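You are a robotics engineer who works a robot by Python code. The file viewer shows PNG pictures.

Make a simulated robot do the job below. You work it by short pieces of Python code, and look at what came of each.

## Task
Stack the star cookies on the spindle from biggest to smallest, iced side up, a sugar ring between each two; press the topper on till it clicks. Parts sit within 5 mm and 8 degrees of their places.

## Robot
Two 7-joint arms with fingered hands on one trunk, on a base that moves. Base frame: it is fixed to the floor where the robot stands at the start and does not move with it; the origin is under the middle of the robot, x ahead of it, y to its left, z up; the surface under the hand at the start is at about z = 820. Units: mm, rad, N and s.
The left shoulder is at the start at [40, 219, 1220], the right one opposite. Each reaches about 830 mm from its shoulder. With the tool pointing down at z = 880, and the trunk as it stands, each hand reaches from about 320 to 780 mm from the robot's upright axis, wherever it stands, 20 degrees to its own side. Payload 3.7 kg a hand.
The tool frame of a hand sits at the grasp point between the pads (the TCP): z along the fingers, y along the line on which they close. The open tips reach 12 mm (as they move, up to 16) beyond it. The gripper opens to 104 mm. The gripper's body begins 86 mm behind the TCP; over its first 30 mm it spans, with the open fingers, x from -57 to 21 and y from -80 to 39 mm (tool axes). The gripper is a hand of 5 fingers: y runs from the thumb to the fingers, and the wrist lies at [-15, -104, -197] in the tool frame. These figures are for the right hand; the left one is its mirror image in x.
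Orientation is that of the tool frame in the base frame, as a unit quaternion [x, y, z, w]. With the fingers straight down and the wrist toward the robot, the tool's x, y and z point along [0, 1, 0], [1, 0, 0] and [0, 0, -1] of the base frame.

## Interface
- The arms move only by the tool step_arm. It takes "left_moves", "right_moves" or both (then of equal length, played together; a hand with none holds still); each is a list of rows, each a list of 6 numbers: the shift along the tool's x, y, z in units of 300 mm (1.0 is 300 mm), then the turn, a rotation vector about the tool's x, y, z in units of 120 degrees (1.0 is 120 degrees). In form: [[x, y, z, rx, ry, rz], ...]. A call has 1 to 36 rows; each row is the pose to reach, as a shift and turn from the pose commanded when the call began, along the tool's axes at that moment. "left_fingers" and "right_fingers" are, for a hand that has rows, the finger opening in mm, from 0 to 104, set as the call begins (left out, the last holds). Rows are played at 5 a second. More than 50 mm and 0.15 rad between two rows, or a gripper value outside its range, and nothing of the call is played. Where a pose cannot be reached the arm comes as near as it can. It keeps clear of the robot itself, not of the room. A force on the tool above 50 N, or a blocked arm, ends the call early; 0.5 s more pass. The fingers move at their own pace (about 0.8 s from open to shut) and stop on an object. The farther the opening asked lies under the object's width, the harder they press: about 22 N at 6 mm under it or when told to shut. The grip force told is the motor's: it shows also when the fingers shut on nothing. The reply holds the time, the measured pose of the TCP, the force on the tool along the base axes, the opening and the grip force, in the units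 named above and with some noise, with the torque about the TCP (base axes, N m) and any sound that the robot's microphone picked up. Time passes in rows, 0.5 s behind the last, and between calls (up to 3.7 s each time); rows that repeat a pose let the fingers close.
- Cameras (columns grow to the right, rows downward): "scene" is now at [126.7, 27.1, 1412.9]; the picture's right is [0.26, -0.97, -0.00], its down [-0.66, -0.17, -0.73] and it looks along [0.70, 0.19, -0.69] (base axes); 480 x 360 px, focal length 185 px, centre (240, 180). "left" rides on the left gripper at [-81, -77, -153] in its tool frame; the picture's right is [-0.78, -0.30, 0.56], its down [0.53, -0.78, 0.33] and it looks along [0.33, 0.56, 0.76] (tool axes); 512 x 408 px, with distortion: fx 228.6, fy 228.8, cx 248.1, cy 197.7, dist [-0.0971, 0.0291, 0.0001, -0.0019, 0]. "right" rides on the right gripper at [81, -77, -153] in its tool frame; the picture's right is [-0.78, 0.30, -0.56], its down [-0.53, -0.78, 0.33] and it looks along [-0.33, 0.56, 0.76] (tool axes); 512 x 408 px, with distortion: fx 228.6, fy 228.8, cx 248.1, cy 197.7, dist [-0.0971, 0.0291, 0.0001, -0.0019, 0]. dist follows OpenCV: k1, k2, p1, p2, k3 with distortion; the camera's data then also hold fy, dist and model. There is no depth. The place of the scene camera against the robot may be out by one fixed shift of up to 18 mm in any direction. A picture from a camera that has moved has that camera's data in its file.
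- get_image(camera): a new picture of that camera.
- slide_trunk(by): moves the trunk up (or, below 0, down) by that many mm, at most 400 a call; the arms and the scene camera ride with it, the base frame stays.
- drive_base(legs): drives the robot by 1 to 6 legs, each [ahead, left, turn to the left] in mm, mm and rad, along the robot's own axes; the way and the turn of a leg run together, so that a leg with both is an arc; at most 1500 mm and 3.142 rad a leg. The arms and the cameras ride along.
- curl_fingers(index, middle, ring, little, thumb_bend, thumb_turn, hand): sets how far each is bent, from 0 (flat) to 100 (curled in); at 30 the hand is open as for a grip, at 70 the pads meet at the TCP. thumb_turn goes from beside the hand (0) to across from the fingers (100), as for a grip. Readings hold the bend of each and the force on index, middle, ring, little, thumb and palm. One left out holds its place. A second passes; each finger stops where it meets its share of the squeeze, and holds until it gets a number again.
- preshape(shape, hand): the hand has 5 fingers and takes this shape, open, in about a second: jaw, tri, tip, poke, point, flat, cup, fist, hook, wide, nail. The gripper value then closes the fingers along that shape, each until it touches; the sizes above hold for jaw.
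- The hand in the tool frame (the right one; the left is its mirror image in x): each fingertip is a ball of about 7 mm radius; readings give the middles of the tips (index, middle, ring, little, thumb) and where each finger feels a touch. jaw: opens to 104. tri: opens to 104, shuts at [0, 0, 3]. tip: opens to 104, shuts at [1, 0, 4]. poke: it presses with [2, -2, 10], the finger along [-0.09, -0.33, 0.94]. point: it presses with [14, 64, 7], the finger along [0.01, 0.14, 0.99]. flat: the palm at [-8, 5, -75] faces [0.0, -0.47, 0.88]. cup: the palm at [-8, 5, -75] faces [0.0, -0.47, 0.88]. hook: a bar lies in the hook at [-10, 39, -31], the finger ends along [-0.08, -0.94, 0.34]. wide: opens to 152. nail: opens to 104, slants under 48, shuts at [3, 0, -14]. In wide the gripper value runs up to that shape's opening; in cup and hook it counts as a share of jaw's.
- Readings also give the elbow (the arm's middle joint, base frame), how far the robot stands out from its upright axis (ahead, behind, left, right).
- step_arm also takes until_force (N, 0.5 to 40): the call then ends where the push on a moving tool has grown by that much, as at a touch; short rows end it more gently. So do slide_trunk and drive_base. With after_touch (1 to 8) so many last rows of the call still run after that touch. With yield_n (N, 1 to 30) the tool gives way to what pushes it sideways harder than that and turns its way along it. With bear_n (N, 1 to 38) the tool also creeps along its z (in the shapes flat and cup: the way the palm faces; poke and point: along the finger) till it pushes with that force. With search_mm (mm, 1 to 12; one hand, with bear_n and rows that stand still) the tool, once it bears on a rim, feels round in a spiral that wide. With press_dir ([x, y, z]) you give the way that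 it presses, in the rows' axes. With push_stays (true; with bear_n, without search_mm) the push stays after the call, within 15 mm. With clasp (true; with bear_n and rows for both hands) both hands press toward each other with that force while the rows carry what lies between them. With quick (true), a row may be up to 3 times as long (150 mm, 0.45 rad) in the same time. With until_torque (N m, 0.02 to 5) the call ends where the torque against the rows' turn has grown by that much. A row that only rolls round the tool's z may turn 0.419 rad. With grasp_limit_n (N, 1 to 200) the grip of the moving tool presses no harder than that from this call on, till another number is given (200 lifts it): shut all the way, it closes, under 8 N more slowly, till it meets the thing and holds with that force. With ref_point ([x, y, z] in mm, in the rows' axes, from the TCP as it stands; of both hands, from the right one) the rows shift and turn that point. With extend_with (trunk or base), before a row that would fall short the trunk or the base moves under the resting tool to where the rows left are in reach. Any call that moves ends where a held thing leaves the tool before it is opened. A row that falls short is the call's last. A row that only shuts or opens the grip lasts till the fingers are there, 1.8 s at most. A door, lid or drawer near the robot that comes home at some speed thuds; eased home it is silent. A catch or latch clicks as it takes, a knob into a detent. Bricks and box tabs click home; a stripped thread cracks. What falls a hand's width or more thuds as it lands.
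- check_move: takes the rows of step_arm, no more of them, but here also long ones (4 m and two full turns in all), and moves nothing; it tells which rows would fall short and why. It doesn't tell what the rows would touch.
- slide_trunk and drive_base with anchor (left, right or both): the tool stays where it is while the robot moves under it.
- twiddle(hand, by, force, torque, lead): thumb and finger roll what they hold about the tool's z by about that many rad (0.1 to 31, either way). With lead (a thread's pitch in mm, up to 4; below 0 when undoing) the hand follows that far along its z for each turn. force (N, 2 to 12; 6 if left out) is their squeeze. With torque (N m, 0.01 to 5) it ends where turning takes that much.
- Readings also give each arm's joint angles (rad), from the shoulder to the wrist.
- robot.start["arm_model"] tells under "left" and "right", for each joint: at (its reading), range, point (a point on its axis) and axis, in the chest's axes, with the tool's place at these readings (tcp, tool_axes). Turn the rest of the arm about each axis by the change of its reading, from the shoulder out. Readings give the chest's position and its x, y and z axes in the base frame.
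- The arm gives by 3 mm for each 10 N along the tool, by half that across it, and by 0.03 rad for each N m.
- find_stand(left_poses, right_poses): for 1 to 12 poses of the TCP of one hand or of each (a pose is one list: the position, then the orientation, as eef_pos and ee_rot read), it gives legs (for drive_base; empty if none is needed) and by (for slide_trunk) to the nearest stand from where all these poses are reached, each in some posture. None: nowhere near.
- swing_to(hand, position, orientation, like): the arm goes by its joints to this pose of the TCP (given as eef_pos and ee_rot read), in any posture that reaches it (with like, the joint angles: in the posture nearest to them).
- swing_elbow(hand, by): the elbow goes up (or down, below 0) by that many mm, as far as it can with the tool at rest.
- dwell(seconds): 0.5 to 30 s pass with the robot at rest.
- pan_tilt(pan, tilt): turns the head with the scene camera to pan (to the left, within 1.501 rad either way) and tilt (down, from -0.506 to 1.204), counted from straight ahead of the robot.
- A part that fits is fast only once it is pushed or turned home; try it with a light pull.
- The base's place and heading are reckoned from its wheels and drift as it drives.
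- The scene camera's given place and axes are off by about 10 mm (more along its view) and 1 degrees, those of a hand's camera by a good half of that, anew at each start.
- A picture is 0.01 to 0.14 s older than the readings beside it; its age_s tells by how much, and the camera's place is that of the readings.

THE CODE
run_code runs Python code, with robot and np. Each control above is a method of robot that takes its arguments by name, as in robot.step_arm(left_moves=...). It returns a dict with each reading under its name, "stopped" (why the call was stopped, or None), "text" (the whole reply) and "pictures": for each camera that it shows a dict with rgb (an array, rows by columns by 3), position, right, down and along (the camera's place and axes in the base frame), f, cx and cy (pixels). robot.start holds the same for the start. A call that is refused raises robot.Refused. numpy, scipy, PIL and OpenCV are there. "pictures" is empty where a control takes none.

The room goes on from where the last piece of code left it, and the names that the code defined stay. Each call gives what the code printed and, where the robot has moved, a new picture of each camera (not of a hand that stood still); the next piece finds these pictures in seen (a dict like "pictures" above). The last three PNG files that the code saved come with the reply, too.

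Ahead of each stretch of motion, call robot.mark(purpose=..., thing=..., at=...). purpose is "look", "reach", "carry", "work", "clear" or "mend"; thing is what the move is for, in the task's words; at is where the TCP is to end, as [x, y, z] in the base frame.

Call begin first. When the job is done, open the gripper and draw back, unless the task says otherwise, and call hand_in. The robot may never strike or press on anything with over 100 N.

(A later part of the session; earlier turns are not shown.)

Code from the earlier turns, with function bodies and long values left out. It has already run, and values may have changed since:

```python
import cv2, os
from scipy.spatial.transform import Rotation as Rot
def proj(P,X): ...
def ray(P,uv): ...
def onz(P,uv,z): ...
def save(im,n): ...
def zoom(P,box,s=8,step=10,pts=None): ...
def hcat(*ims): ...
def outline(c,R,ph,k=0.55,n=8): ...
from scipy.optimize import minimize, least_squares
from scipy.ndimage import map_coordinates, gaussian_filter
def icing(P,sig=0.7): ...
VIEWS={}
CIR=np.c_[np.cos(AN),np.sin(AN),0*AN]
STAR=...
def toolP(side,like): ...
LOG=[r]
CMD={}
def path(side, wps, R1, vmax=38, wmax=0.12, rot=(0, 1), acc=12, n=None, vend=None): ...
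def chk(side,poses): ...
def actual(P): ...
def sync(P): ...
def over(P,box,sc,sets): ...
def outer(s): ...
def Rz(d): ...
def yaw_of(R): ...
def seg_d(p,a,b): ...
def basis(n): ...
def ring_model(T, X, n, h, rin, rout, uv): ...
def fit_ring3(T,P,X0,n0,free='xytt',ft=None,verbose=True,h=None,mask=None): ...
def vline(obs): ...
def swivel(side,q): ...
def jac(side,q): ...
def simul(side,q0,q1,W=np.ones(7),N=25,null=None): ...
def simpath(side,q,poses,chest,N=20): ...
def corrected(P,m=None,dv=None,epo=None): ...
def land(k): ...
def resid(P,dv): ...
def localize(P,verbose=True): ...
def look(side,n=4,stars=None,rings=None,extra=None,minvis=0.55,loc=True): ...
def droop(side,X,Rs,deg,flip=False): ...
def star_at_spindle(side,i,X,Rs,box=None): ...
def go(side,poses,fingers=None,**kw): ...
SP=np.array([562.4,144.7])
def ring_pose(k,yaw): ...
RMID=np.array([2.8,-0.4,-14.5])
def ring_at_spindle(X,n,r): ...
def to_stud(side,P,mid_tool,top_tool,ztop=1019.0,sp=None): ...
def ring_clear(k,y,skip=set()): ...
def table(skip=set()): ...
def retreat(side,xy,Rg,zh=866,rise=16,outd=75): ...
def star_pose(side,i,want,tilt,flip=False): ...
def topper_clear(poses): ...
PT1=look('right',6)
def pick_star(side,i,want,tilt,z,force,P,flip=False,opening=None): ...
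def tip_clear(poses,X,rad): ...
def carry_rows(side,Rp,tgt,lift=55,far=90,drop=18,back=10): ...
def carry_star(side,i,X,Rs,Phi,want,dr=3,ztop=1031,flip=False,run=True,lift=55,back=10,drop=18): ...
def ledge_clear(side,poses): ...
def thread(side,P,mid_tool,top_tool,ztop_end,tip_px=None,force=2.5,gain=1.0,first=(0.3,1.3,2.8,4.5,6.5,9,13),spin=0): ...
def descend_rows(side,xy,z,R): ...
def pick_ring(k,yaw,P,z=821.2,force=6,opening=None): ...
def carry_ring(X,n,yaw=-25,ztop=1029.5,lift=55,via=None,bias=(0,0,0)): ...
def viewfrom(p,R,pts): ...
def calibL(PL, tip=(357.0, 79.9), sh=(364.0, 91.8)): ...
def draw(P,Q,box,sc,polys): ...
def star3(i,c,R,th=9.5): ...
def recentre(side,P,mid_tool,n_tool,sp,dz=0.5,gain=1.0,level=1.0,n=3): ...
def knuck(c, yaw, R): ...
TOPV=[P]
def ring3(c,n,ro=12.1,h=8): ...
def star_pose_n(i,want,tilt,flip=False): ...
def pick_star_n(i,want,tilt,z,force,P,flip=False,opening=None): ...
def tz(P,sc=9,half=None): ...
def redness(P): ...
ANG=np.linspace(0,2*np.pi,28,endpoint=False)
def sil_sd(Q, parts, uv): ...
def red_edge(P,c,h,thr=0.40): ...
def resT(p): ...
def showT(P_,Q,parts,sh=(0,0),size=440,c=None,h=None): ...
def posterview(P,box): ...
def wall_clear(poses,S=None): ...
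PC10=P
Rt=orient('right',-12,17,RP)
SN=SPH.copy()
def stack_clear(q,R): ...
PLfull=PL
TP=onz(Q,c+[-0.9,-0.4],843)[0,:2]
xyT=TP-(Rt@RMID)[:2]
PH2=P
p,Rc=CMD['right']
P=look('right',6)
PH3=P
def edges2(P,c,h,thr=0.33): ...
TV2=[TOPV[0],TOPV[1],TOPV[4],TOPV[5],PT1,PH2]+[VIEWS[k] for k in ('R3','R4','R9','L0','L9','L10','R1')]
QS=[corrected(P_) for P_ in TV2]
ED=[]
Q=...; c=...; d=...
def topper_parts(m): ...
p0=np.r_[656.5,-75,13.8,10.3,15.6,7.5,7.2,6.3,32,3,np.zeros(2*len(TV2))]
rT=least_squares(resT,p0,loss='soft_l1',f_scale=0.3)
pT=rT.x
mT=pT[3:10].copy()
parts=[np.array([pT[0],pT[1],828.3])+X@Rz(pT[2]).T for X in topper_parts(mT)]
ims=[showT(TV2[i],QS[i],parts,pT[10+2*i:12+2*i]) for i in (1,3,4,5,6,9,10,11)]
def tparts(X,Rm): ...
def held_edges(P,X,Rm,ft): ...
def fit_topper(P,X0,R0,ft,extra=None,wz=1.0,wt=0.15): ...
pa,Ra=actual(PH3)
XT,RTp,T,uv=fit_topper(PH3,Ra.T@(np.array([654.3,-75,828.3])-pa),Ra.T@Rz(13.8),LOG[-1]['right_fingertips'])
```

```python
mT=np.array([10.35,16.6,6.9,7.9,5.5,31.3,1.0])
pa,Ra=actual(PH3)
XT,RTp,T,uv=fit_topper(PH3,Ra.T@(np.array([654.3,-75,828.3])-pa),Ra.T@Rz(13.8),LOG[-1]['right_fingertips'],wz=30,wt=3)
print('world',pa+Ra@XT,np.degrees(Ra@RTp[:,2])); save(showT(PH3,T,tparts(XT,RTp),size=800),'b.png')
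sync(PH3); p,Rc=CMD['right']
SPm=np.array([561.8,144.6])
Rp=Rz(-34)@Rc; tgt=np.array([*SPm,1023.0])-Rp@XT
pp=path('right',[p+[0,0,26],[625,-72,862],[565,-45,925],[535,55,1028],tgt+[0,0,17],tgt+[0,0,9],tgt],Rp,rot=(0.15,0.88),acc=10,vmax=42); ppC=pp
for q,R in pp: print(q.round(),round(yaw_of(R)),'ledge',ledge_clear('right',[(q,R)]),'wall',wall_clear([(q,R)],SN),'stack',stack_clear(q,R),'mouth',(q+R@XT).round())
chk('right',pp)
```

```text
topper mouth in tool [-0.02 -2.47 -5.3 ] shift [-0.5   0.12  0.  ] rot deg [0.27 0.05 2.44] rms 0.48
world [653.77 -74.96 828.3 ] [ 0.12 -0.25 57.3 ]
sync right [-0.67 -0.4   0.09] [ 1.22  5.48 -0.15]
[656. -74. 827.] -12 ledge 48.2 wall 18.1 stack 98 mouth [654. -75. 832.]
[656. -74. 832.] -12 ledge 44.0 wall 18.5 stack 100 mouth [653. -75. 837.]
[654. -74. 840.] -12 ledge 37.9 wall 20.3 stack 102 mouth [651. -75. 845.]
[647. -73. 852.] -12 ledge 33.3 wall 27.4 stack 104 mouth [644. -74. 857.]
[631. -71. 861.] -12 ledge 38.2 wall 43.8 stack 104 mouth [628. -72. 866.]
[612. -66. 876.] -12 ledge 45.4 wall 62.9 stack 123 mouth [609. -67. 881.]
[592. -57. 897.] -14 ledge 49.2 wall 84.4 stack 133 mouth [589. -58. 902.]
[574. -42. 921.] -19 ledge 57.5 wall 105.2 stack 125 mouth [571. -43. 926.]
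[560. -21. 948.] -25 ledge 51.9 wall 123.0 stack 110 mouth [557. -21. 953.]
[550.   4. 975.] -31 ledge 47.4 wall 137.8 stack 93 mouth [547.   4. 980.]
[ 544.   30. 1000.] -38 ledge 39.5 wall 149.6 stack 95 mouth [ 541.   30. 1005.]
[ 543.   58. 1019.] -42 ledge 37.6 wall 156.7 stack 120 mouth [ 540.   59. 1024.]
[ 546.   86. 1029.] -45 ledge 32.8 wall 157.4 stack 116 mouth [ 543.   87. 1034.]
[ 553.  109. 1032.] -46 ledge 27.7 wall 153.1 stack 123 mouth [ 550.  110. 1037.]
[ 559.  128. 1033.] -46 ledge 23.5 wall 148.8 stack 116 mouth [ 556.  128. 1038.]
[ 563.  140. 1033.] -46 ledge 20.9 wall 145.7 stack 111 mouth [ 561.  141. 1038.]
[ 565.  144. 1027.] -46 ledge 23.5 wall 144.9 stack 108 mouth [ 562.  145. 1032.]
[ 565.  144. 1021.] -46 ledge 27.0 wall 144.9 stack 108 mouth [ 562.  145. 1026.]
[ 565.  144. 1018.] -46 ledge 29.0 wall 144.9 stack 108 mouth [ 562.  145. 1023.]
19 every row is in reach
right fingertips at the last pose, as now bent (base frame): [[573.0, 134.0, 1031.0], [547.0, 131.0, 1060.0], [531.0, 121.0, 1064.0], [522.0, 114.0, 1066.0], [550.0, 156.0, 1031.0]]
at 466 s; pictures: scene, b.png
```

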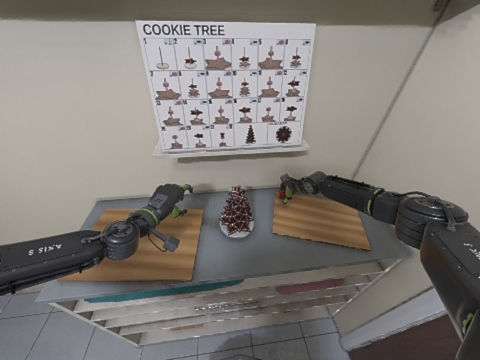

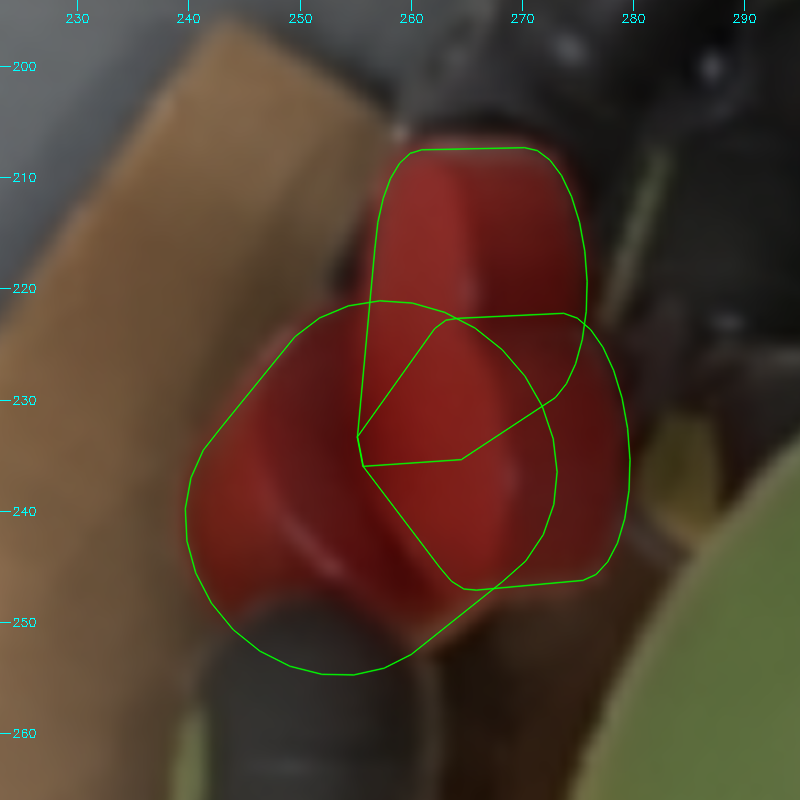

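```python
robot.mark(purpose='carry',thing='topper',at=[tgt[0],tgt[1],tgt[2]-16])
r=go('right',ppC,grasp_limit_n=18)
def topper_look(X,Rm,r,wz=1.0):
    P=look('right',8); PL=look('left',8,loc=False); pa,Ra=actual(P)
    X,Rm,T,uv=fit_topper(P,X,Rm,r['right_fingertips'],wz=wz*10,wt=0.2)
    print('tcp',pa,'mouth',pa+Ra@X,'axis',np.degrees(Ra@Rm[:,2])[:2],'heart yaw',np.degrees(np.arctan2(*(Ra@Rm)[1::-1,0])))
    return P,PL,X,Rm,T
P,PL,XT2,RT2,T=topper_look(XT,RTp,r)
pa,Ra=actual(P); QL=calibL(PL,tip=(357.8,79.7))
save(hcat(showT(P,T,tparts(XT2,RT2),size=800),zoom(PL,(320,30,400,110),10,10)),'a.png')
save(showT(PL,QL,[pa+V@Ra.T for V in tparts(XT2,RT2)]+[np.vstack([np.c_[SP+2.5*CIR[:,:2],np.full(len(CIR),z)] for z in (1007,1017)])],size=900),'b.png')
```

```text
t=470.5 right rows=19 pos=[ 564.1  142.4 1018.2] err=[-0.57 -1.48  0.24] F=[0.2, 0.2, -1.0] gap=13.3 grip=17.9 ff=[17.3, 0.0, 0.1, 0.1, 17.4, 0.0] tips=[4.2, 13.9, -13.3],[2.6, -17.4, -14.2] elbow=[329.7, -103.6, 1197.8] out=[502.0, 408.0]
    right_touch [[1.1, 9.1, -8.8], None, None, None, [1.1, -11.6, -9.3]]
loc right [] [0. 0. 0. 0. 0. 0.] chi 0.0
topper mouth in tool [ 1.62 -2.89 -4.82] shift [ 0.68  1.5  -0.  ] rot deg [ 1.19  1.56 -5.14] rms 0.61
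tcp [ 566.12  142.87 1018.49] mouth [ 564.21  145.08 1023.56] axis [ 1.15 -1.62] heart yaw -22.790144453725343
at 471 s; pictures: scene, right, a.png, b.png
```

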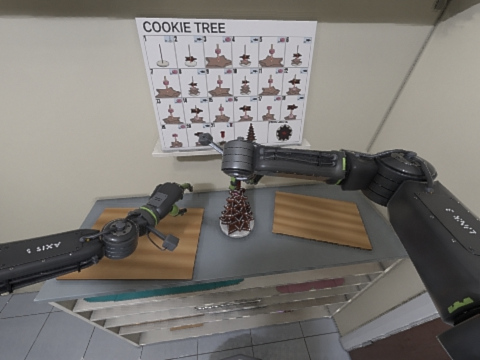

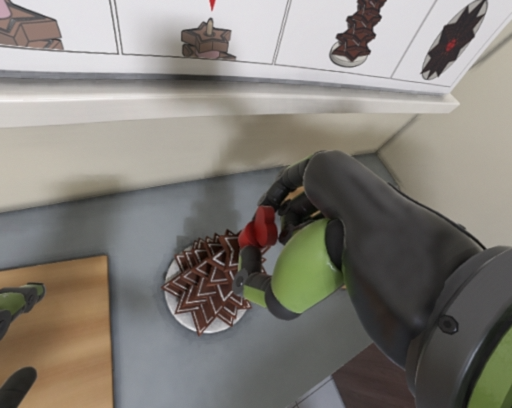

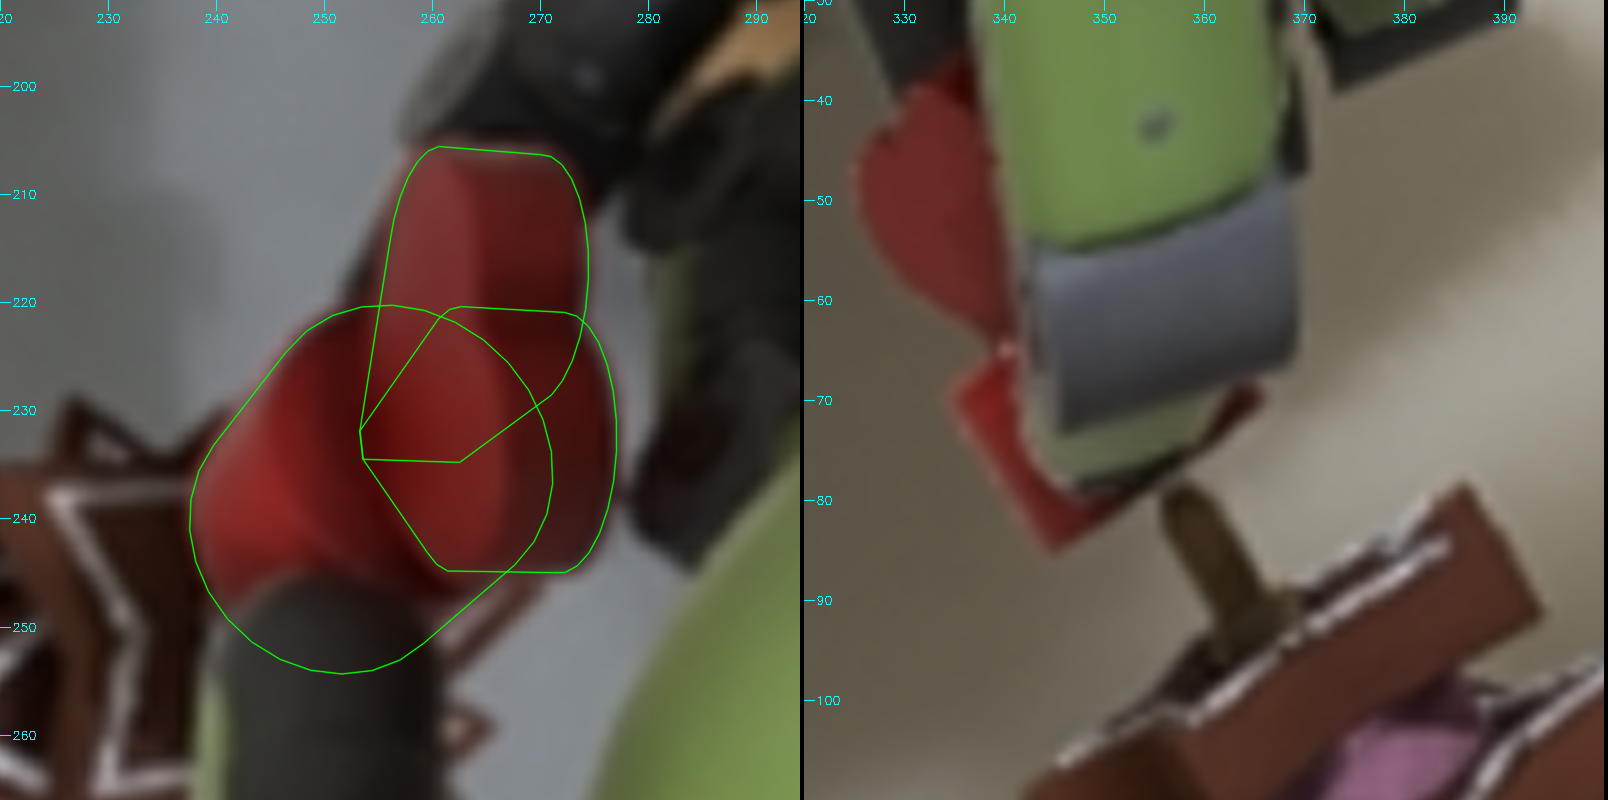

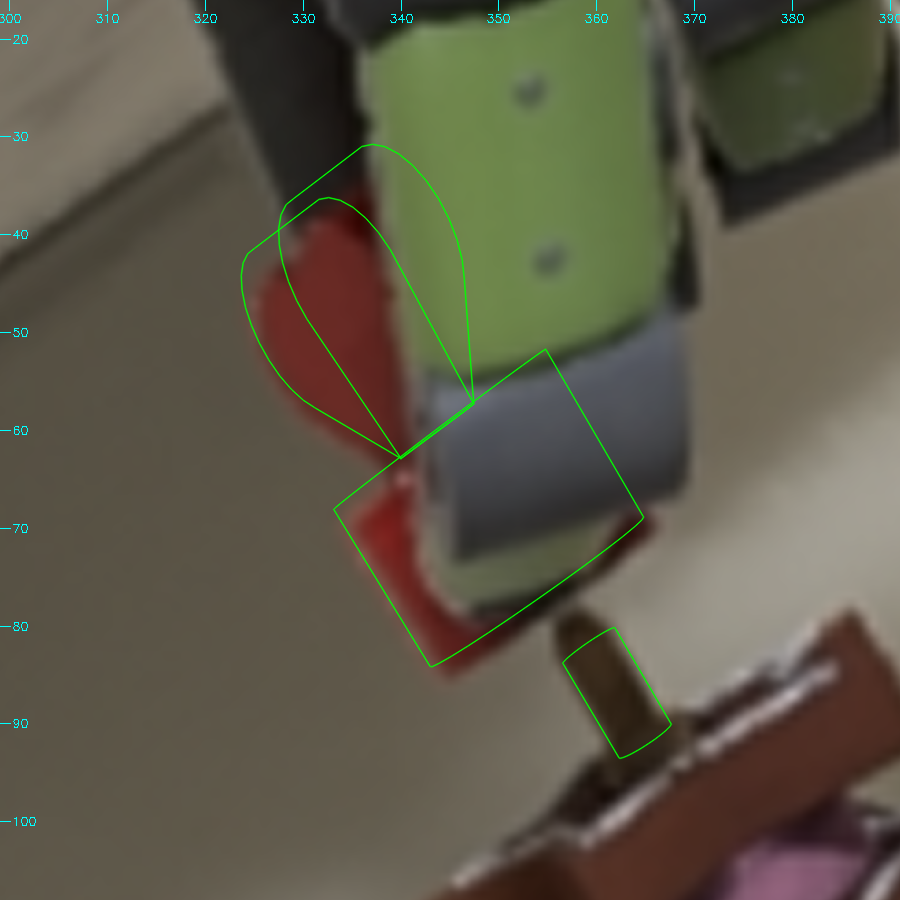

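```python
ZT={i:1004.3-17.65*(10-i) for i in range(1,11)}
def in_poly(V,q):
    return np.array([cv2.pointPolygonTest(V.astype(np.float32),(float(a),float(b)),True) for a,b in q])
def fit_stack(P,stars=(9,8,7,6,5),umax=236,c0=None):
    Q=corrected(P); W=icing(P,0.8); cam=Q['position']; res={}
    c0=SPm if c0 is None else c0
    for i in stars:
        ph=70.5 if i%2 else 34.5; k=0.585 if i<5 else 0.595; Rr=STAR[i][2]*(1+(0.6-k)*.8)
        o=outline((0,0),Rr,0,k,14); X=np.c_[o@Rz(ph)[:2,:2].T+c0,np.full(len(o),ZT[i])]; ok=proj(Q,X)[:,0]<umax-(proj(Q,X)[:,1]>265)*6
        for j in range(i+1,11):
            V=outer([*c0,STAR[j][2],70.5 if j%2 else 34.5])
            for z in (ZT[j],ZT[j]-4.5,ZT[j]-9):
                q=X[:,:2]+(cam[:2]-X[:,:2])*((z-ZT[i])/(cam[2]-ZT[i])); ok&=in_poly(V,q)<-2.5
        def sc(p):
            uv=proj(Q,np.c_[o[ok]@Rz(ph+p[2])[:2,:2].T+c0+p[:2],np.full(ok.sum(),ZT[i])])
            return -np.mean(map_coordinates(W,[uv[:,1],uv[:,0]],order=2,mode='nearest',prefilter=False))
        g=np.arange(-2.4,2.5,0.8); p=min((np.array([a,b,c]) for a in g for b in g for c in (-4,-2,0,2,4)),key=sc)
        r=minimize(sc,p,method='Nelder-Mead',options=dict(xatol=.005,fatol=1e-4,initial_simplex=np.vstack([p,p+np.diag([.5,.5,1])])))
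        Xv=np.c_[o@Rz(ph+r.x[2])[:2,:2].T+c0+r.x[:2],np.full(len(o),ZT[i])]
        res[i]=(r.x,r.fun,ok,Xv); print(i,r.x,round(r.fun,1),ok.sum())
    return res
print('before'); FA=fit_stack(PC10,(9,8,7,6,5,4)); print('now'); FB=fit_stack(P,(10,9,8,7,6,5,4))
save(hcat(over(PC10,(150,190,280,330),6,[(v[3][v[2]][::2],(0,255,0)) for v in FA.values()]),over(P,(150,200,280,340),6,[(v[3][v[2]][::2],(0,255,0)) for v in FB.values()])),'a.png')
save(zoom(PC10,(232,212,268,246),22,5,proj(corrected(PC10),[[*SPm,1019],[*SPm,1007.3]])),'b.png')
for i in FA:
    m=FA[i][2]&FB[i][2]; print(i,(FB[i][3][m]-FA[i][3][m]).mean(0)[:2],m.sum())
```

```text
before
9 [-0.65 -1.29  0.98] -38.9 23
8 [-0.35 -0.81 -1.14] -25.9 31
7 [-0.83 -0.7   0.63] -37.4 29
6 [-0.7   0.29  0.79] -31.3 27
5 [-0.59 -0.95  1.58] -29.4 24
4 [ 0.04 -0.24 -1.44] -31.9 26
now
10 [ 1.49 -0.9   3.71] -28.3 43
9 [ 0.05 -0.12  1.51] -54.6 16
8 [ 0.49  0.26 -0.75] -24.6 28
7 [-0.24  0.3   0.82] -37.5 26
6 [-0.06  1.2   0.91] -29.1 26
5 [0.01 0.04 1.71] -25.5 24
4 [ 0.58  0.66 -1.53] -29.6 29
9 [0.52 1.24] 16
8 [0.71 1.1 ] 28
7 [0.51 0.98] 26
6 [0.58 0.92] 26
5 [0.53 0.96] 22
4 [0.59 0.89] 26
at 471 s; pictures: a.png, b.png
```

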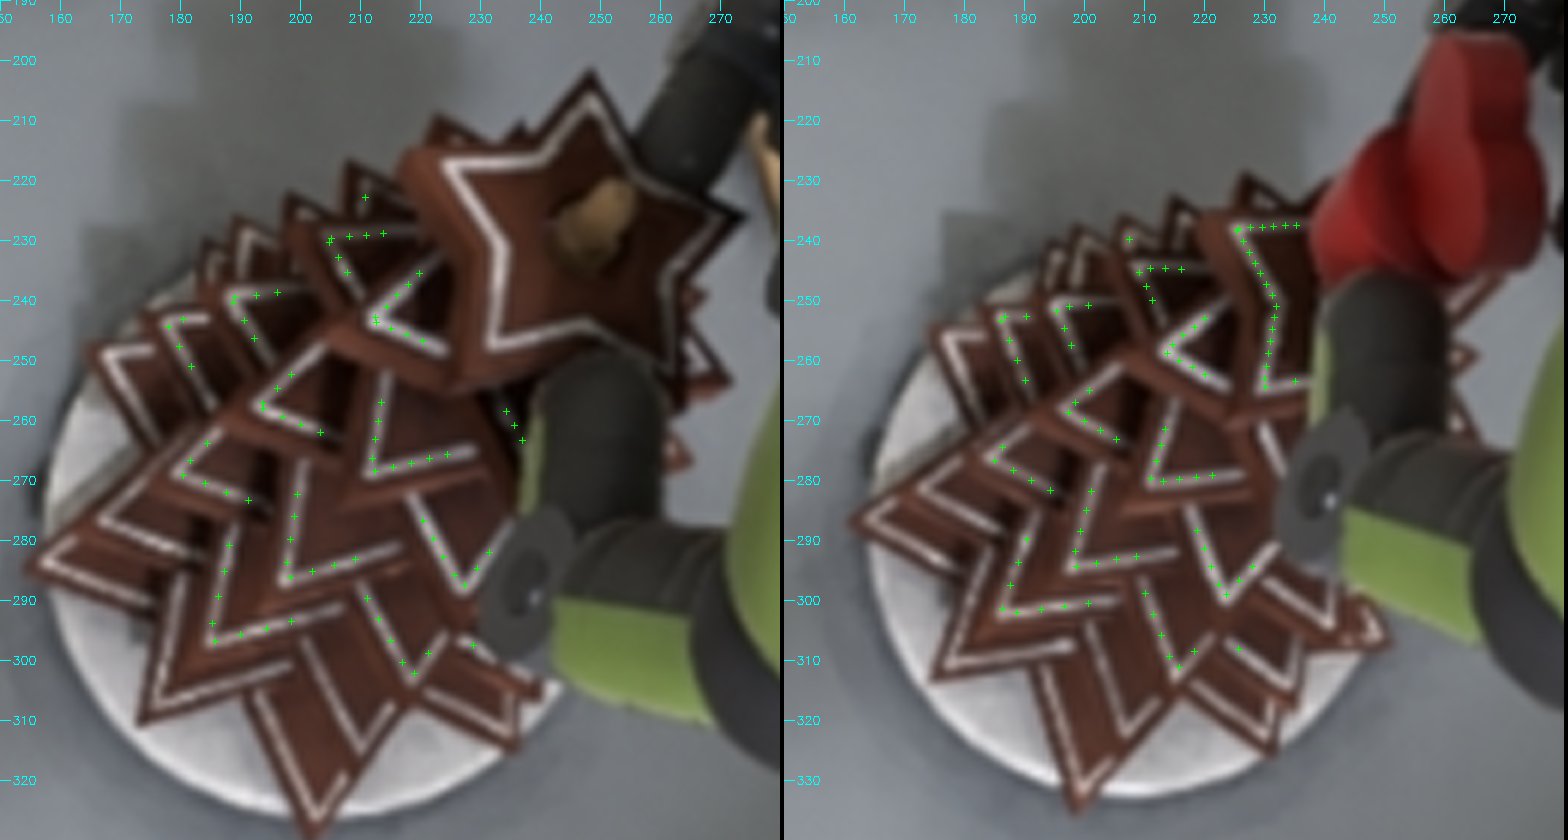

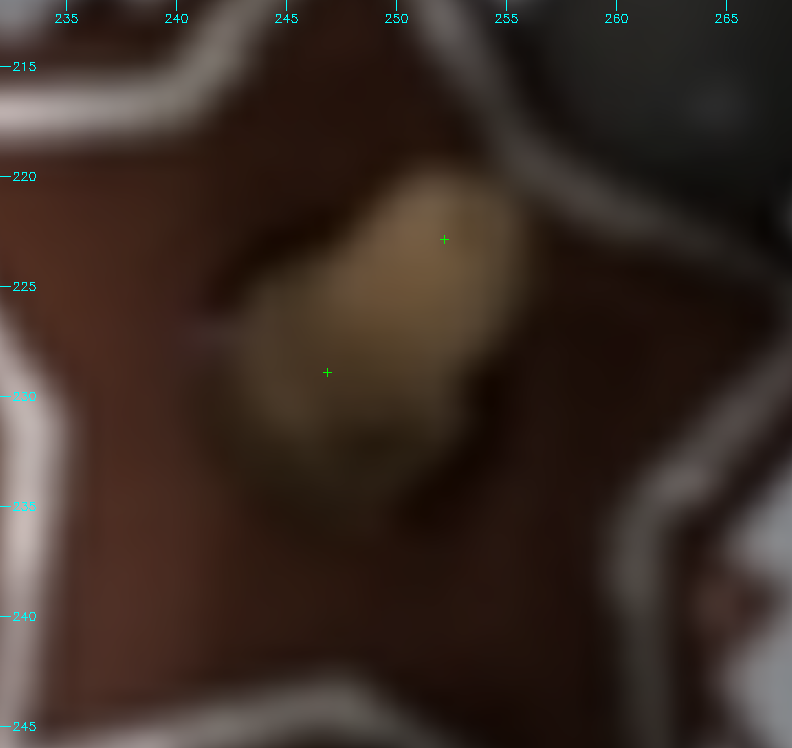

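```python
QA=corrected(PC10); s0=(onz(QA,(252.8,222.5),1018.4)[0,:2]+onz(QA,(247.8,228.3),1007.3)[0,:2])/2; print('stud in the earlier picture',s0)
def stud_now(P):
    F=fit_stack(P,(9,8,7,6,5)); D=[]
    for i in F:
        m=FA[i][2]&F[i][2]
        if m.sum()>8: D.append((F[i][3][m]-FA[i][3][m]).mean(0)[:2])
    return s0+np.median(D,axis=0)
def calibL2(PL,sp,ref=None):
    # turn the left camera so that the stud lies where the reference picture shows it (picture shift from the stack)
    g=lambda P_:cv2.GaussianBlur(P_['rgb'].astype(np.float32).sum(2),(0,0),0.8)
    A,B=g(PLfull),g(PL); M=np.eye(2,3,dtype=np.float32); box=(slice(108,200),slice(352,395))
    M[:,2]=(box[1].start,box[0].start)
    cc,M=cv2.findTransformECC(A[box],B,M,cv2.MOTION_TRANSLATION,(3,100,1e-5)); sh=M[:,2]-(box[1].start,box[0].start)
    PL=dict(PL); PL['epoch']=2; Q=dict(corrected(PL)); tip=np.array(TIPREF)+sh
    v0=np.array([*sp,1017.5])-Q['position']; v0/=np.linalg.norm(v0); D=Rot.from_rotvec(np.cross(ray(Q,tip)[0],v0)).as_matrix()
    for k in ('right','down','along'): Q[k]=D@Q[k]
    print('left shift',sh,round(cc,3)); return Q
TIPREF=(357.4,80.9)
sp=stud_now(P); print('stud now',sp)
QL=calibL2(PL,sp); QLf=calibL2(PLfull,sp)
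def stud_parts(sp):
    zs=[(1007.3,2.5),(1016.5,2.5),(1018.5,1.9),(1019.8,0.8)]
    return [np.vstack([np.c_[sp+r_*CIR[:,:2],np.full(len(CIR),z)] for z,r_ in zs]),np.vstack([np.c_[sp+4*CIR[:,:2],np.full(len(CIR),z)] for z in (1004,1007.3)])]
def joint_fit(P,PL,QL,X,Rm,r,ptsL,wz=0.02):
    pa,Ra=actual(P)
    ex=lambda pr:2.0*sil_sd(QL,[pa+V@Ra.T for V in pr],ptsL)
    X,Rm,T,uv=fit_topper(P,X,Rm,r['right_fingertips'],extra=ex,wz=wz,wt=0.05)
    print('mouth',pa+Ra@X,'axis',np.degrees(Ra@Rm[:,2])[:2]); return X,Rm,T
def snap(P,pts,nrm):
    out=[]; s=np.arange(-2.2,2.21,0.2)
    for q0,n_ in zip(pts,nrm):
        n_=np.array(n_,float); n_/=np.linalg.norm(n_); q=np.array(q0)+s[:,None]*n_
        C=np.stack([map_coordinates(P['rgb'][...,k].astype(float),[q[:,1],q[:,0]],order=1) for k in range(3)],-1)
        ci,co=C[:2].mean(0),C[-2:].mean(0); d=co-ci; a=np.clip((C-ci)@d/(d@d),0,1); out.append(np.array(q0)+(s[-1]+0.1-a.sum()*0.2)*n_)
    return np.array(out)
ptsL=snap(PL,[(336.2,72.3),(338,75),(340,78),(342,81),(343.6,83.3),(347.3,83.6),(349.5,82),(363,72.3),(365,70.7),(337,67.2),(325.2,48),(326,53),(329,57.2),(333,60.5),(336.5,62.8)],
  [(-.83,.55)]*5+[(.6,.8)]*4+[(-.6,-.8)]+[(-1,0),(-.95,.3),(-.7,.7),(-.6,.8),(-.55,.83)])
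XT3,RT3,T=joint_fit(P,PL,QL,XT2,RT2,r,ptsL); pa,Ra=actual(P)
print('offset mouth-stud',(pa+Ra@XT3)[:2]-sp)
im=showT(PL,QL,[pa+V@Ra.T for V in tparts(XT3,RT3)]+stud_parts(sp),size=800)
save(hcat(showT(P,T,tparts(XT3,RT3),size=800),im),'a.png'); save(showT(PLfull,QLf,stud_parts(sp),size=700),'b.png')
```

```text
stud in the earlier picture [561.88 143.68]
9 [ 0.05 -0.12  1.51] -54.6 16
8 [ 0.49  0.26 -0.75] -24.6 28
7 [-0.24  0.3   0.82] -37.5 26
6 [-0.06  1.2   0.91] -29.1 26
5 [0.01 0.04 1.71] -25.5 24
stud now [562.41 144.66]
left shift [ 0.38 -0.39] 0.959
left shift [ 0.04 -0.02] 0.999
topper mouth in tool [ 0.12 -1.47 -1.93] shift [ 1.29 -1.29 -3.14] rot deg [0.68 0.63 1.2 ] rms 0.7
mouth [ 564.78  143.62 1020.36] axis [ 1.47 -2.49]
offset mouth-stud [ 2.36 -1.04]
at 471 s; pictures: a.png, b.png
```

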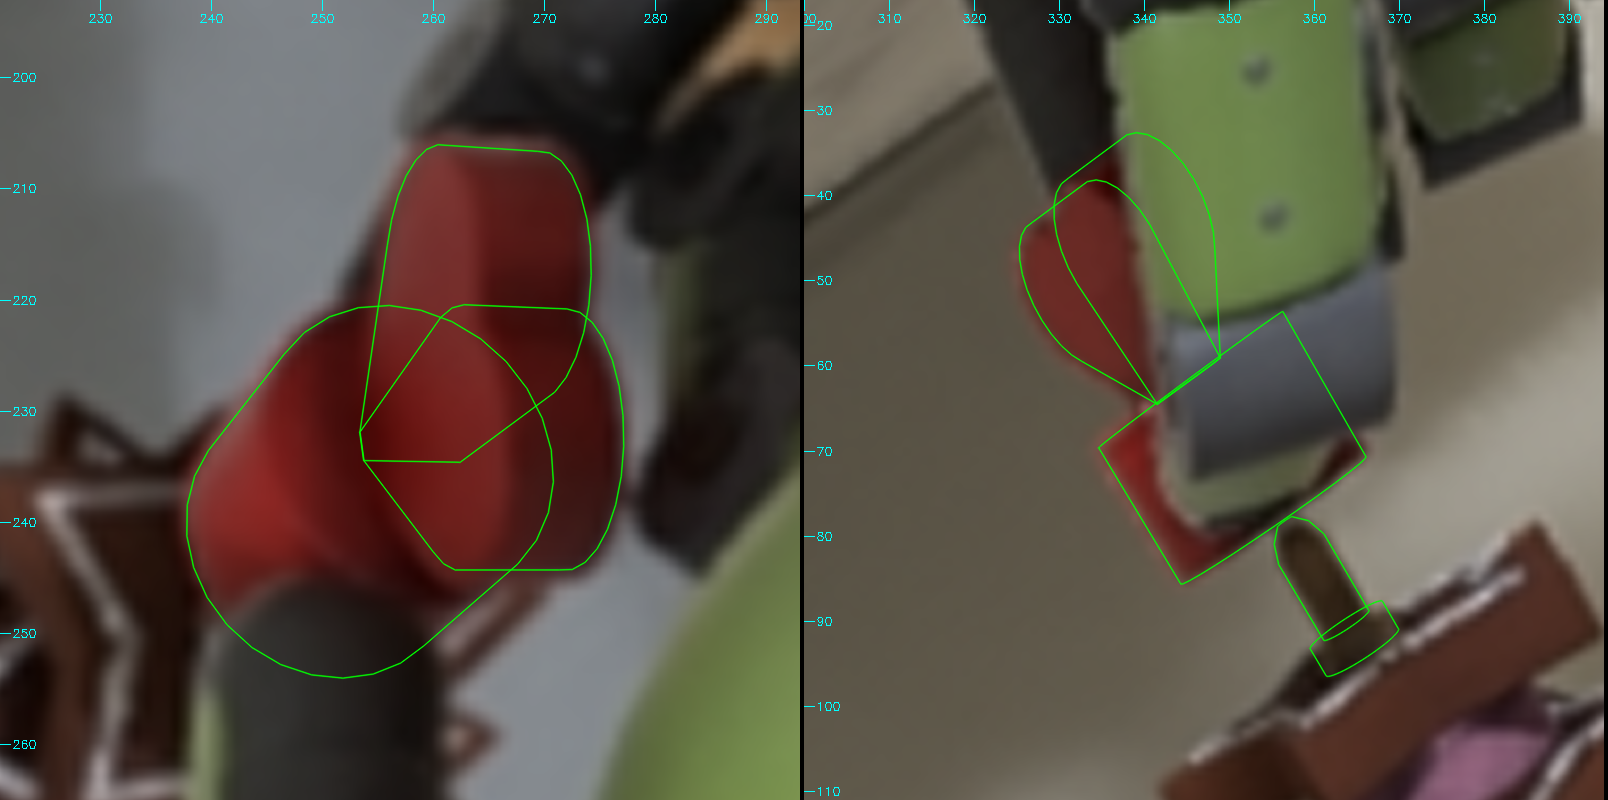

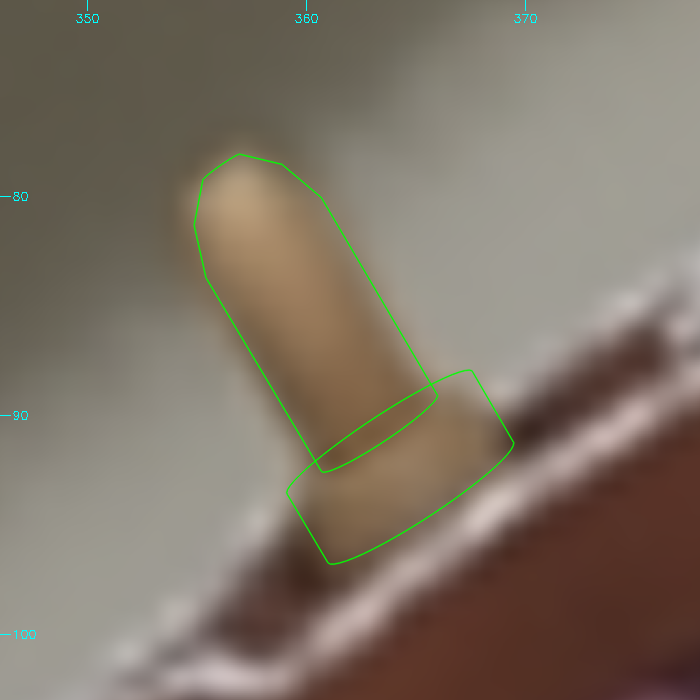

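```python
pa,Ra=sync(P); p,Rc=CMD['right']; nn=Ra@RT3[:,2]; rv=np.cross(nn,[0,0,1.])*0.7; d=np.array([-1.3,0.1,0])
pp=[]
for a,dz in ((.5,0),(1,0.1),(1,0.7),(1,1.4),(1,2.0)):
    R=Rot.from_rotvec(rv*a).as_matrix()@Rc; pp.append((p+d*a+[0,0,-dz]+(Rc-R)@XT3,R))
r=go('right',pp,until_force=2.5)
P=look('right',8); PL=look('left',8,loc=False); pa,Ra=actual(P)
sp=stud_now(P); QL=calibL2(PL,sp)
Xn,Rn,T,uv=fit_topper(P,XT3,RT3,r['right_fingertips'],wz=30,wt=0.2)
print('mouth',pa+Ra@Xn,'axis',np.degrees(Ra@Rn[:,2])[:2],'offset',(pa+Ra@Xn)[:2]-sp,'| unchanged-grip offset',(pa+Ra@XT3)[:2]-sp)
save(hcat(showT(P,T,tparts(Xn,Rn),size=800),showT(PL,QL,[pa+V@Ra.T for V in tparts(Xn,Rn)]+stud_parts(sp),size=800)),'a.png')
save(zoom(PL,(320,30,400,110),10,10),'b.png')
```

```text
sync right [ 1.45 -1.02  0.54] [-1.3   6.32  1.57]
t=471.9 right rows=5 pos=[ 564.2  143.3 1015.5] err=[-0.66  0.39 -1.04] F=[0.0, 0.6, -0.8] gap=13.3 grip=18.9 ff=[17.3, 0.1, 0.1, 0.0, 17.6, 0.0] tips=[4.2, 13.9, -13.3],[2.6, -17.4, -14.2] elbow=[332.4, -99.5, 1196.7] out=[502.0, 403.0]
    right_touch [[1.5, 9.1, -9.0], None, None, None, [0.9, -11.0, -10.0]]
loc right [] [0. 0. 0. 0. 0. 0.] chi 0.0
9 [ 0.83 -1.08  3.91] -52.2 16
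8 [ 0.23 -0.59 -1.39] -26.1 30
7 [-0.11 -0.49  0.68] -36.8 29
6 [0.27 0.24 1.1 ] -29.4 27
5 [ 0.09 -0.91  1.7 ] -26.9 24
left shift [ 0.3  -0.37] 0.958
topper mouth in tool [ 0.52 -1.08 -1.79] shift [0.39 0.15 0.  ] rot deg [ 0.45 -0.88 -0.72] rms 0.79
mouth [ 564.33  143.87 1017.19] axis [-0.44 -1.  ] offset [ 1.78 -0.01] | unchanged-grip offset [ 1.21 -0.02]
at 472 s; pictures: scene, a.png, b.png
```

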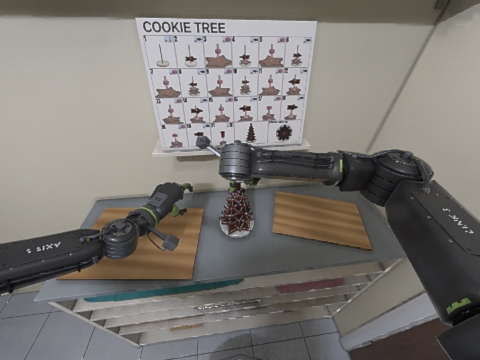

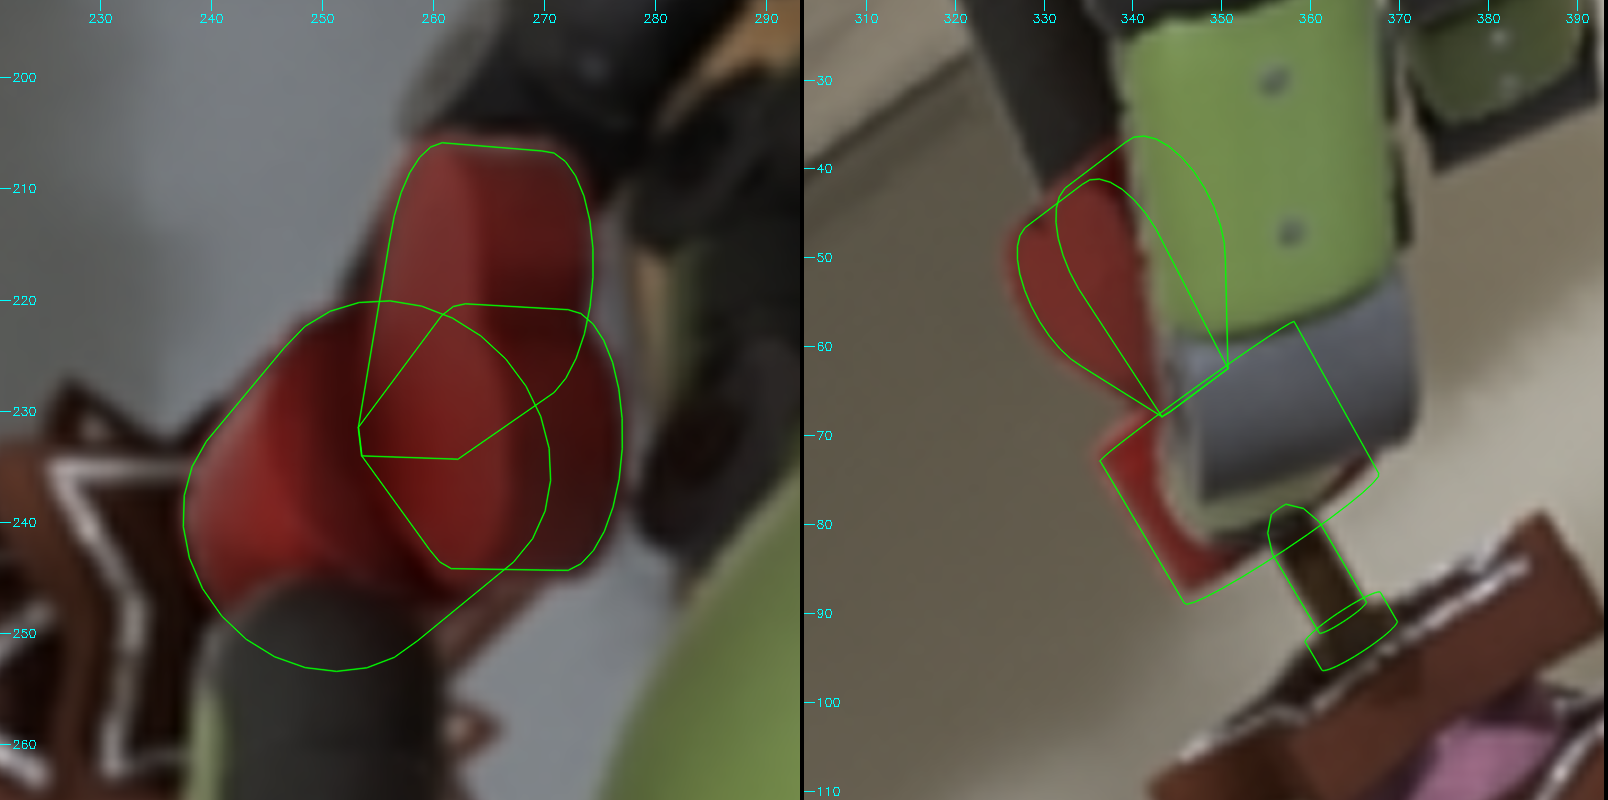

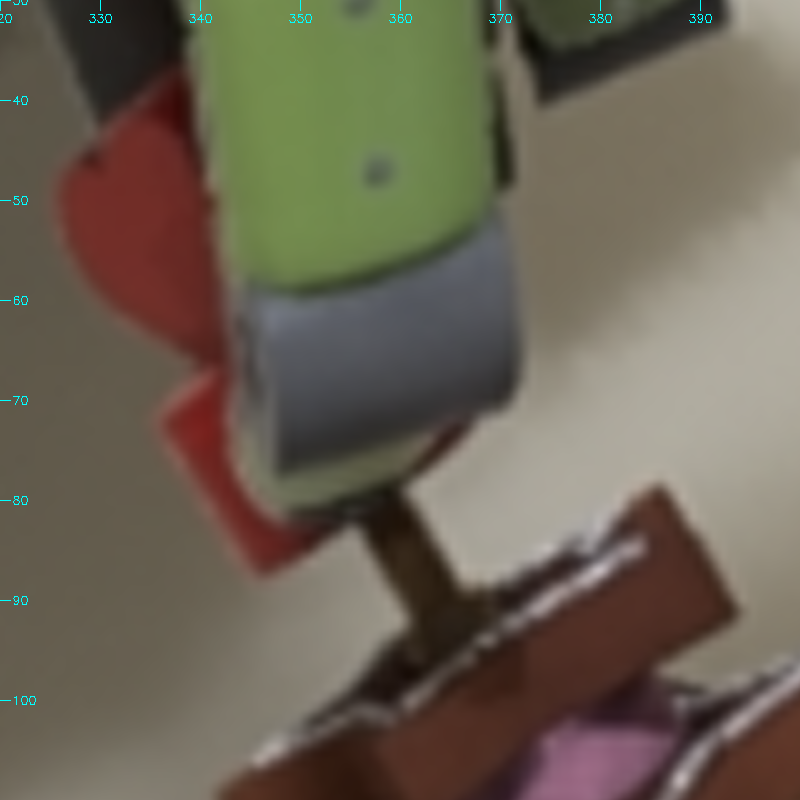

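```python
XT,RTp=Xn,Rn
pa,Ra=sync(P); p,Rc=CMD['right']; d=np.array([-0.8,0.2,0])
robot.mark(purpose='work',thing='topper',at=[p[0]-0.8,p[1],p[2]-11.2])
pp=[(p+d*a+[0,0,-dz],Rc) for a,dz in ((.8,.3),(1,1),(1,2),(1,3.2),(1,4.4),(1,5.6),(1,6.8),(1,8),(1,9),(1,10),(1,11),(1,12))]
r=go('right',pp,until_force=4.5); print(r['text'][-600:])
def press_look(r):
    P=look('right',6); PL=look('left',6,loc=False); pa,Ra=actual(P); print('tcp',pa,'mouth (if no slip)',pa+Ra@XT+[0,0,1.2])
    save(hcat(zoom(P,(220,190,300,270),10,10),zoom(PL,(320,35,400,115),10,10)),'a.png'); return P,PL
P,PL=press_look(r)
```

```text
sync right [ 0.28  0.14 -1.18] [1.43 8.14 2.3 ]
t=474.6 right rows=12 pos=[ 562.9  143.2 1004. ] err=[-1.43 -0.05  0.64] F=[-1.3, -0.4, 3.7] gap=13.3 grip=18.0 ff=[18.4, 0.0, 0.0, 0.0, 19.1, 0.0] tips=[4.2, 13.9, -13.3],[2.6, -17.4, -14.2] elbow=[330.9, -101.5, 1188.2] out=[502.0, 402.0]
    right_touch [[0.8, 9.2, -8.6], None, None, None, [-0.1, -10.7, -8.4]]
    heard snap
6, -58.7], [-25.0, -4.9, -65.1], [-37.1, -5.9, -69.7], [2.6, -17.4, -14.2]]
right_touch: [[0.8, 9.2, -8.6], -, -, -, [-0.1, -10.7, -8.4]]
right_joint angles: [1.466, 0.464, -1.534, 1.756, 0.75, -1.688, 2.131]
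right_elbow: [330.9, -101.5, 1188.2]
right joints allow a turn about the tool's z of: [1.222, -1.571]
trunk travel left (down, up): [-457.0, 14.0]
robot x, y, heading: [-2.0, 240.2, 0.0]
stands out: [602.0, 302.0, 502.0, 402.0]
chest position: [3.5, 242.7, 1216.9]
chest axes: [[1.0, -0.001, -0.0024], [0.001, 1.0, -0.0005], [0.0024, 0.0005, 1.0]]
head pan, tilt: [-0.199, 0.702]
heard: snap
loc right [] [0. 0. 0. 0. 0. 0.] chi 0.0
tcp [ 564.41  143.74 1004.87] mouth (if no slip) [ 563.61  144.56 1007.89]
at 475 s; pictures: scene, right, a.png
```

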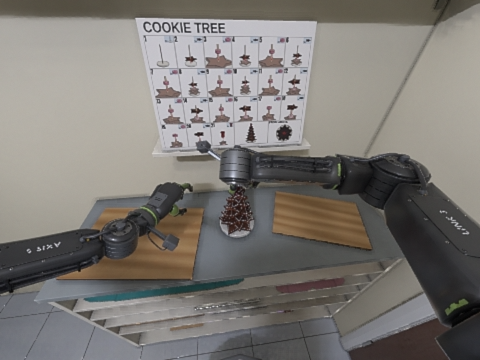

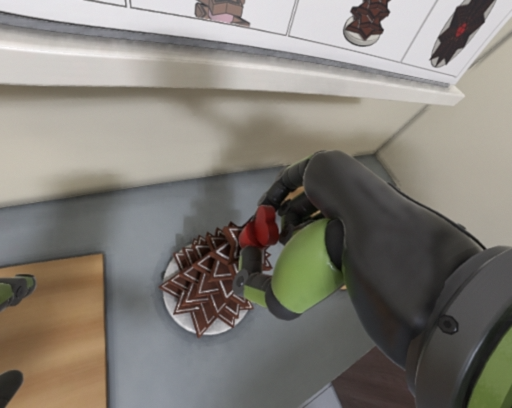

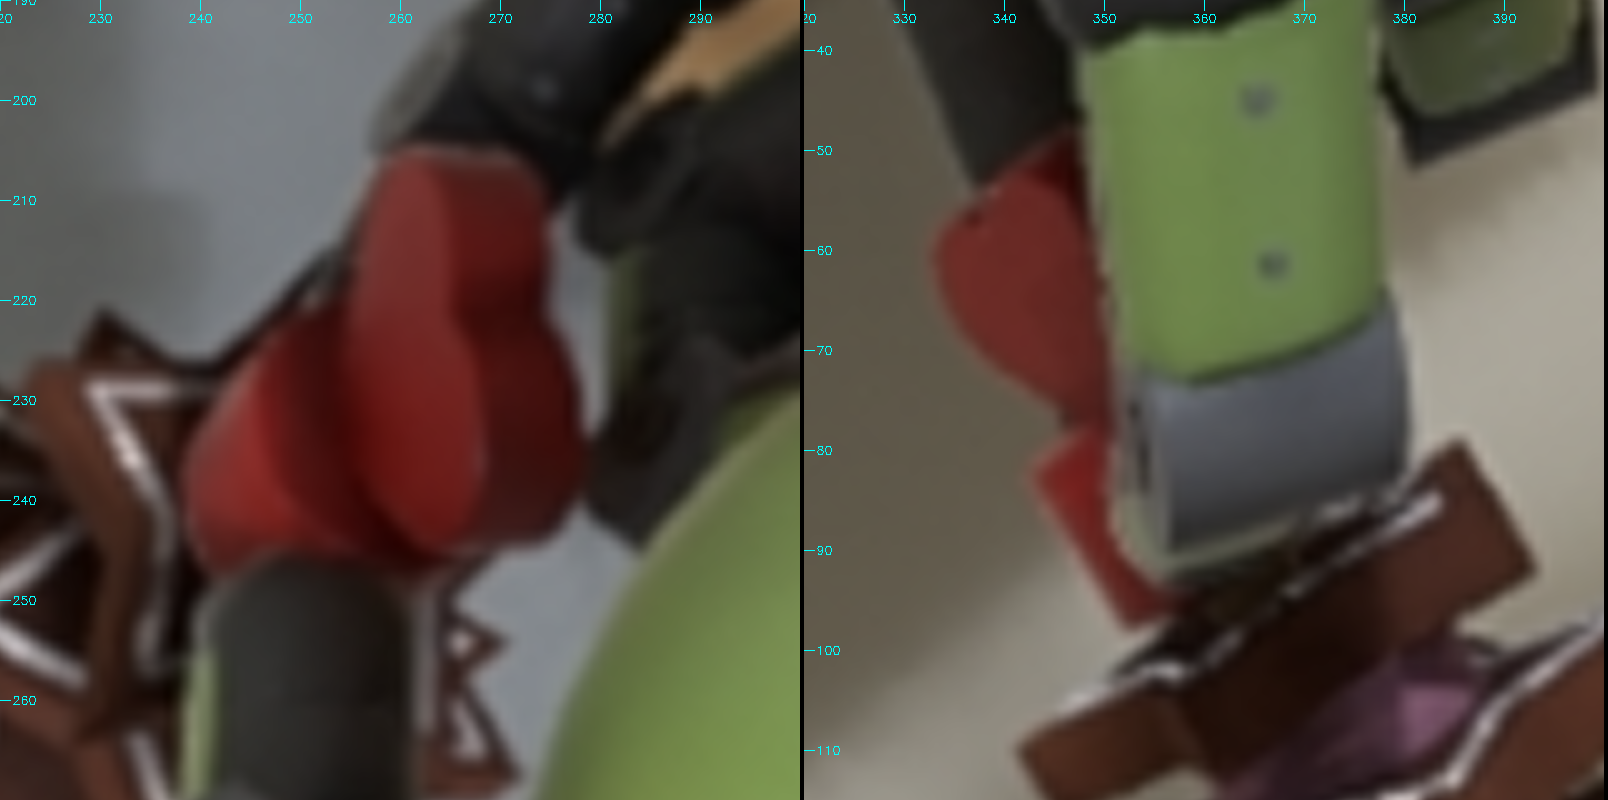

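```python
PLseat=PL; print([l for l in r['text'].split('\n') if 'heard' in l or 'force' in l])
pa,Ra=sync(P); p,Rc=CMD['right']
robot.mark(purpose='work',thing='topper',at=list(p+[0,0,2.5]))
r=go('right',[(p+[0,0,dz],Rc) for dz in (0.6,1.2,1.7,2.1,2.5,2.5,2.5,2.5)],until_force=6.5)
print([l for l in r['text'].split('\n') if 'heard' in l or 'force' in l])
P,PL=press_look(r)
save(hcat(zoom(PLseat,(325,40,400,125),9,10),zoom(PL,(325,40,400,125),9,10)),'b.png')
```

```text
['left_contact_force: [-0.7, 0.0, -0.2]', 'left_grip_force: 0.0', 'left_finger forces: [0.0, 0.1, 0.0, 0.1, 0.1, 0.0]', 'right_contact_force: [-1.3, -0.4, 3.7]', 'right_grip_force: 18.0', 'right_finger forces: [18.4, 0.0, 0.0, 0.0, 19.1, 0.0]', 'heard: snap']
sync right [0.08 0.5  1.51] [2.03 6.35 2.13]
t=476.8 right rows=8 pos=[ 563.5  144.4 1007.4] err=[-0.91  0.66  0.03] F=[-0.3, 0.2, 0.2] gap=12.9 grip=17.9 ff=[17.4, 0.0, 0.0, 0.0, 17.5, 0.0] tips=[2.7, 13.5, -13.0],[2.6, -17.4, -14.2] elbow=[332.5, -104.7, 1188.0] out=[502.0, 403.0]
    right_touch [[-0.3, 9.2, -9.7], None, None, None, [1.1, -12.3, -11.3]]
    heard pop
['left_contact_force: [-0.2, 0.2, 1.3]', 'left_mean force: [-0.08, 0.17, 0.2]', 'left_grip_force: 0.1', 'left_finger forces: [0.1, 0.1, 0.0, 0.0, 0.1, 0.1]', 'right_contact_force: [-0.3, 0.2, 0.2]', 'right_mean force: [0.11, 0.62, -2.17]', 'right_grip_force: 17.9', 'right_finger forces: [17.4, 0.0, 0.0, 0.0, 17.5, 0.0]', 'heard: pop']
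loc right [] [0. 0. 0. 0. 0. 0.] chi 0.0
tcp [ 565.2   143.51 1007.11] mouth (if no slip) [ 564.39  144.33 1010.13]
at 477 s; pictures: scene, a.png, b.png
```

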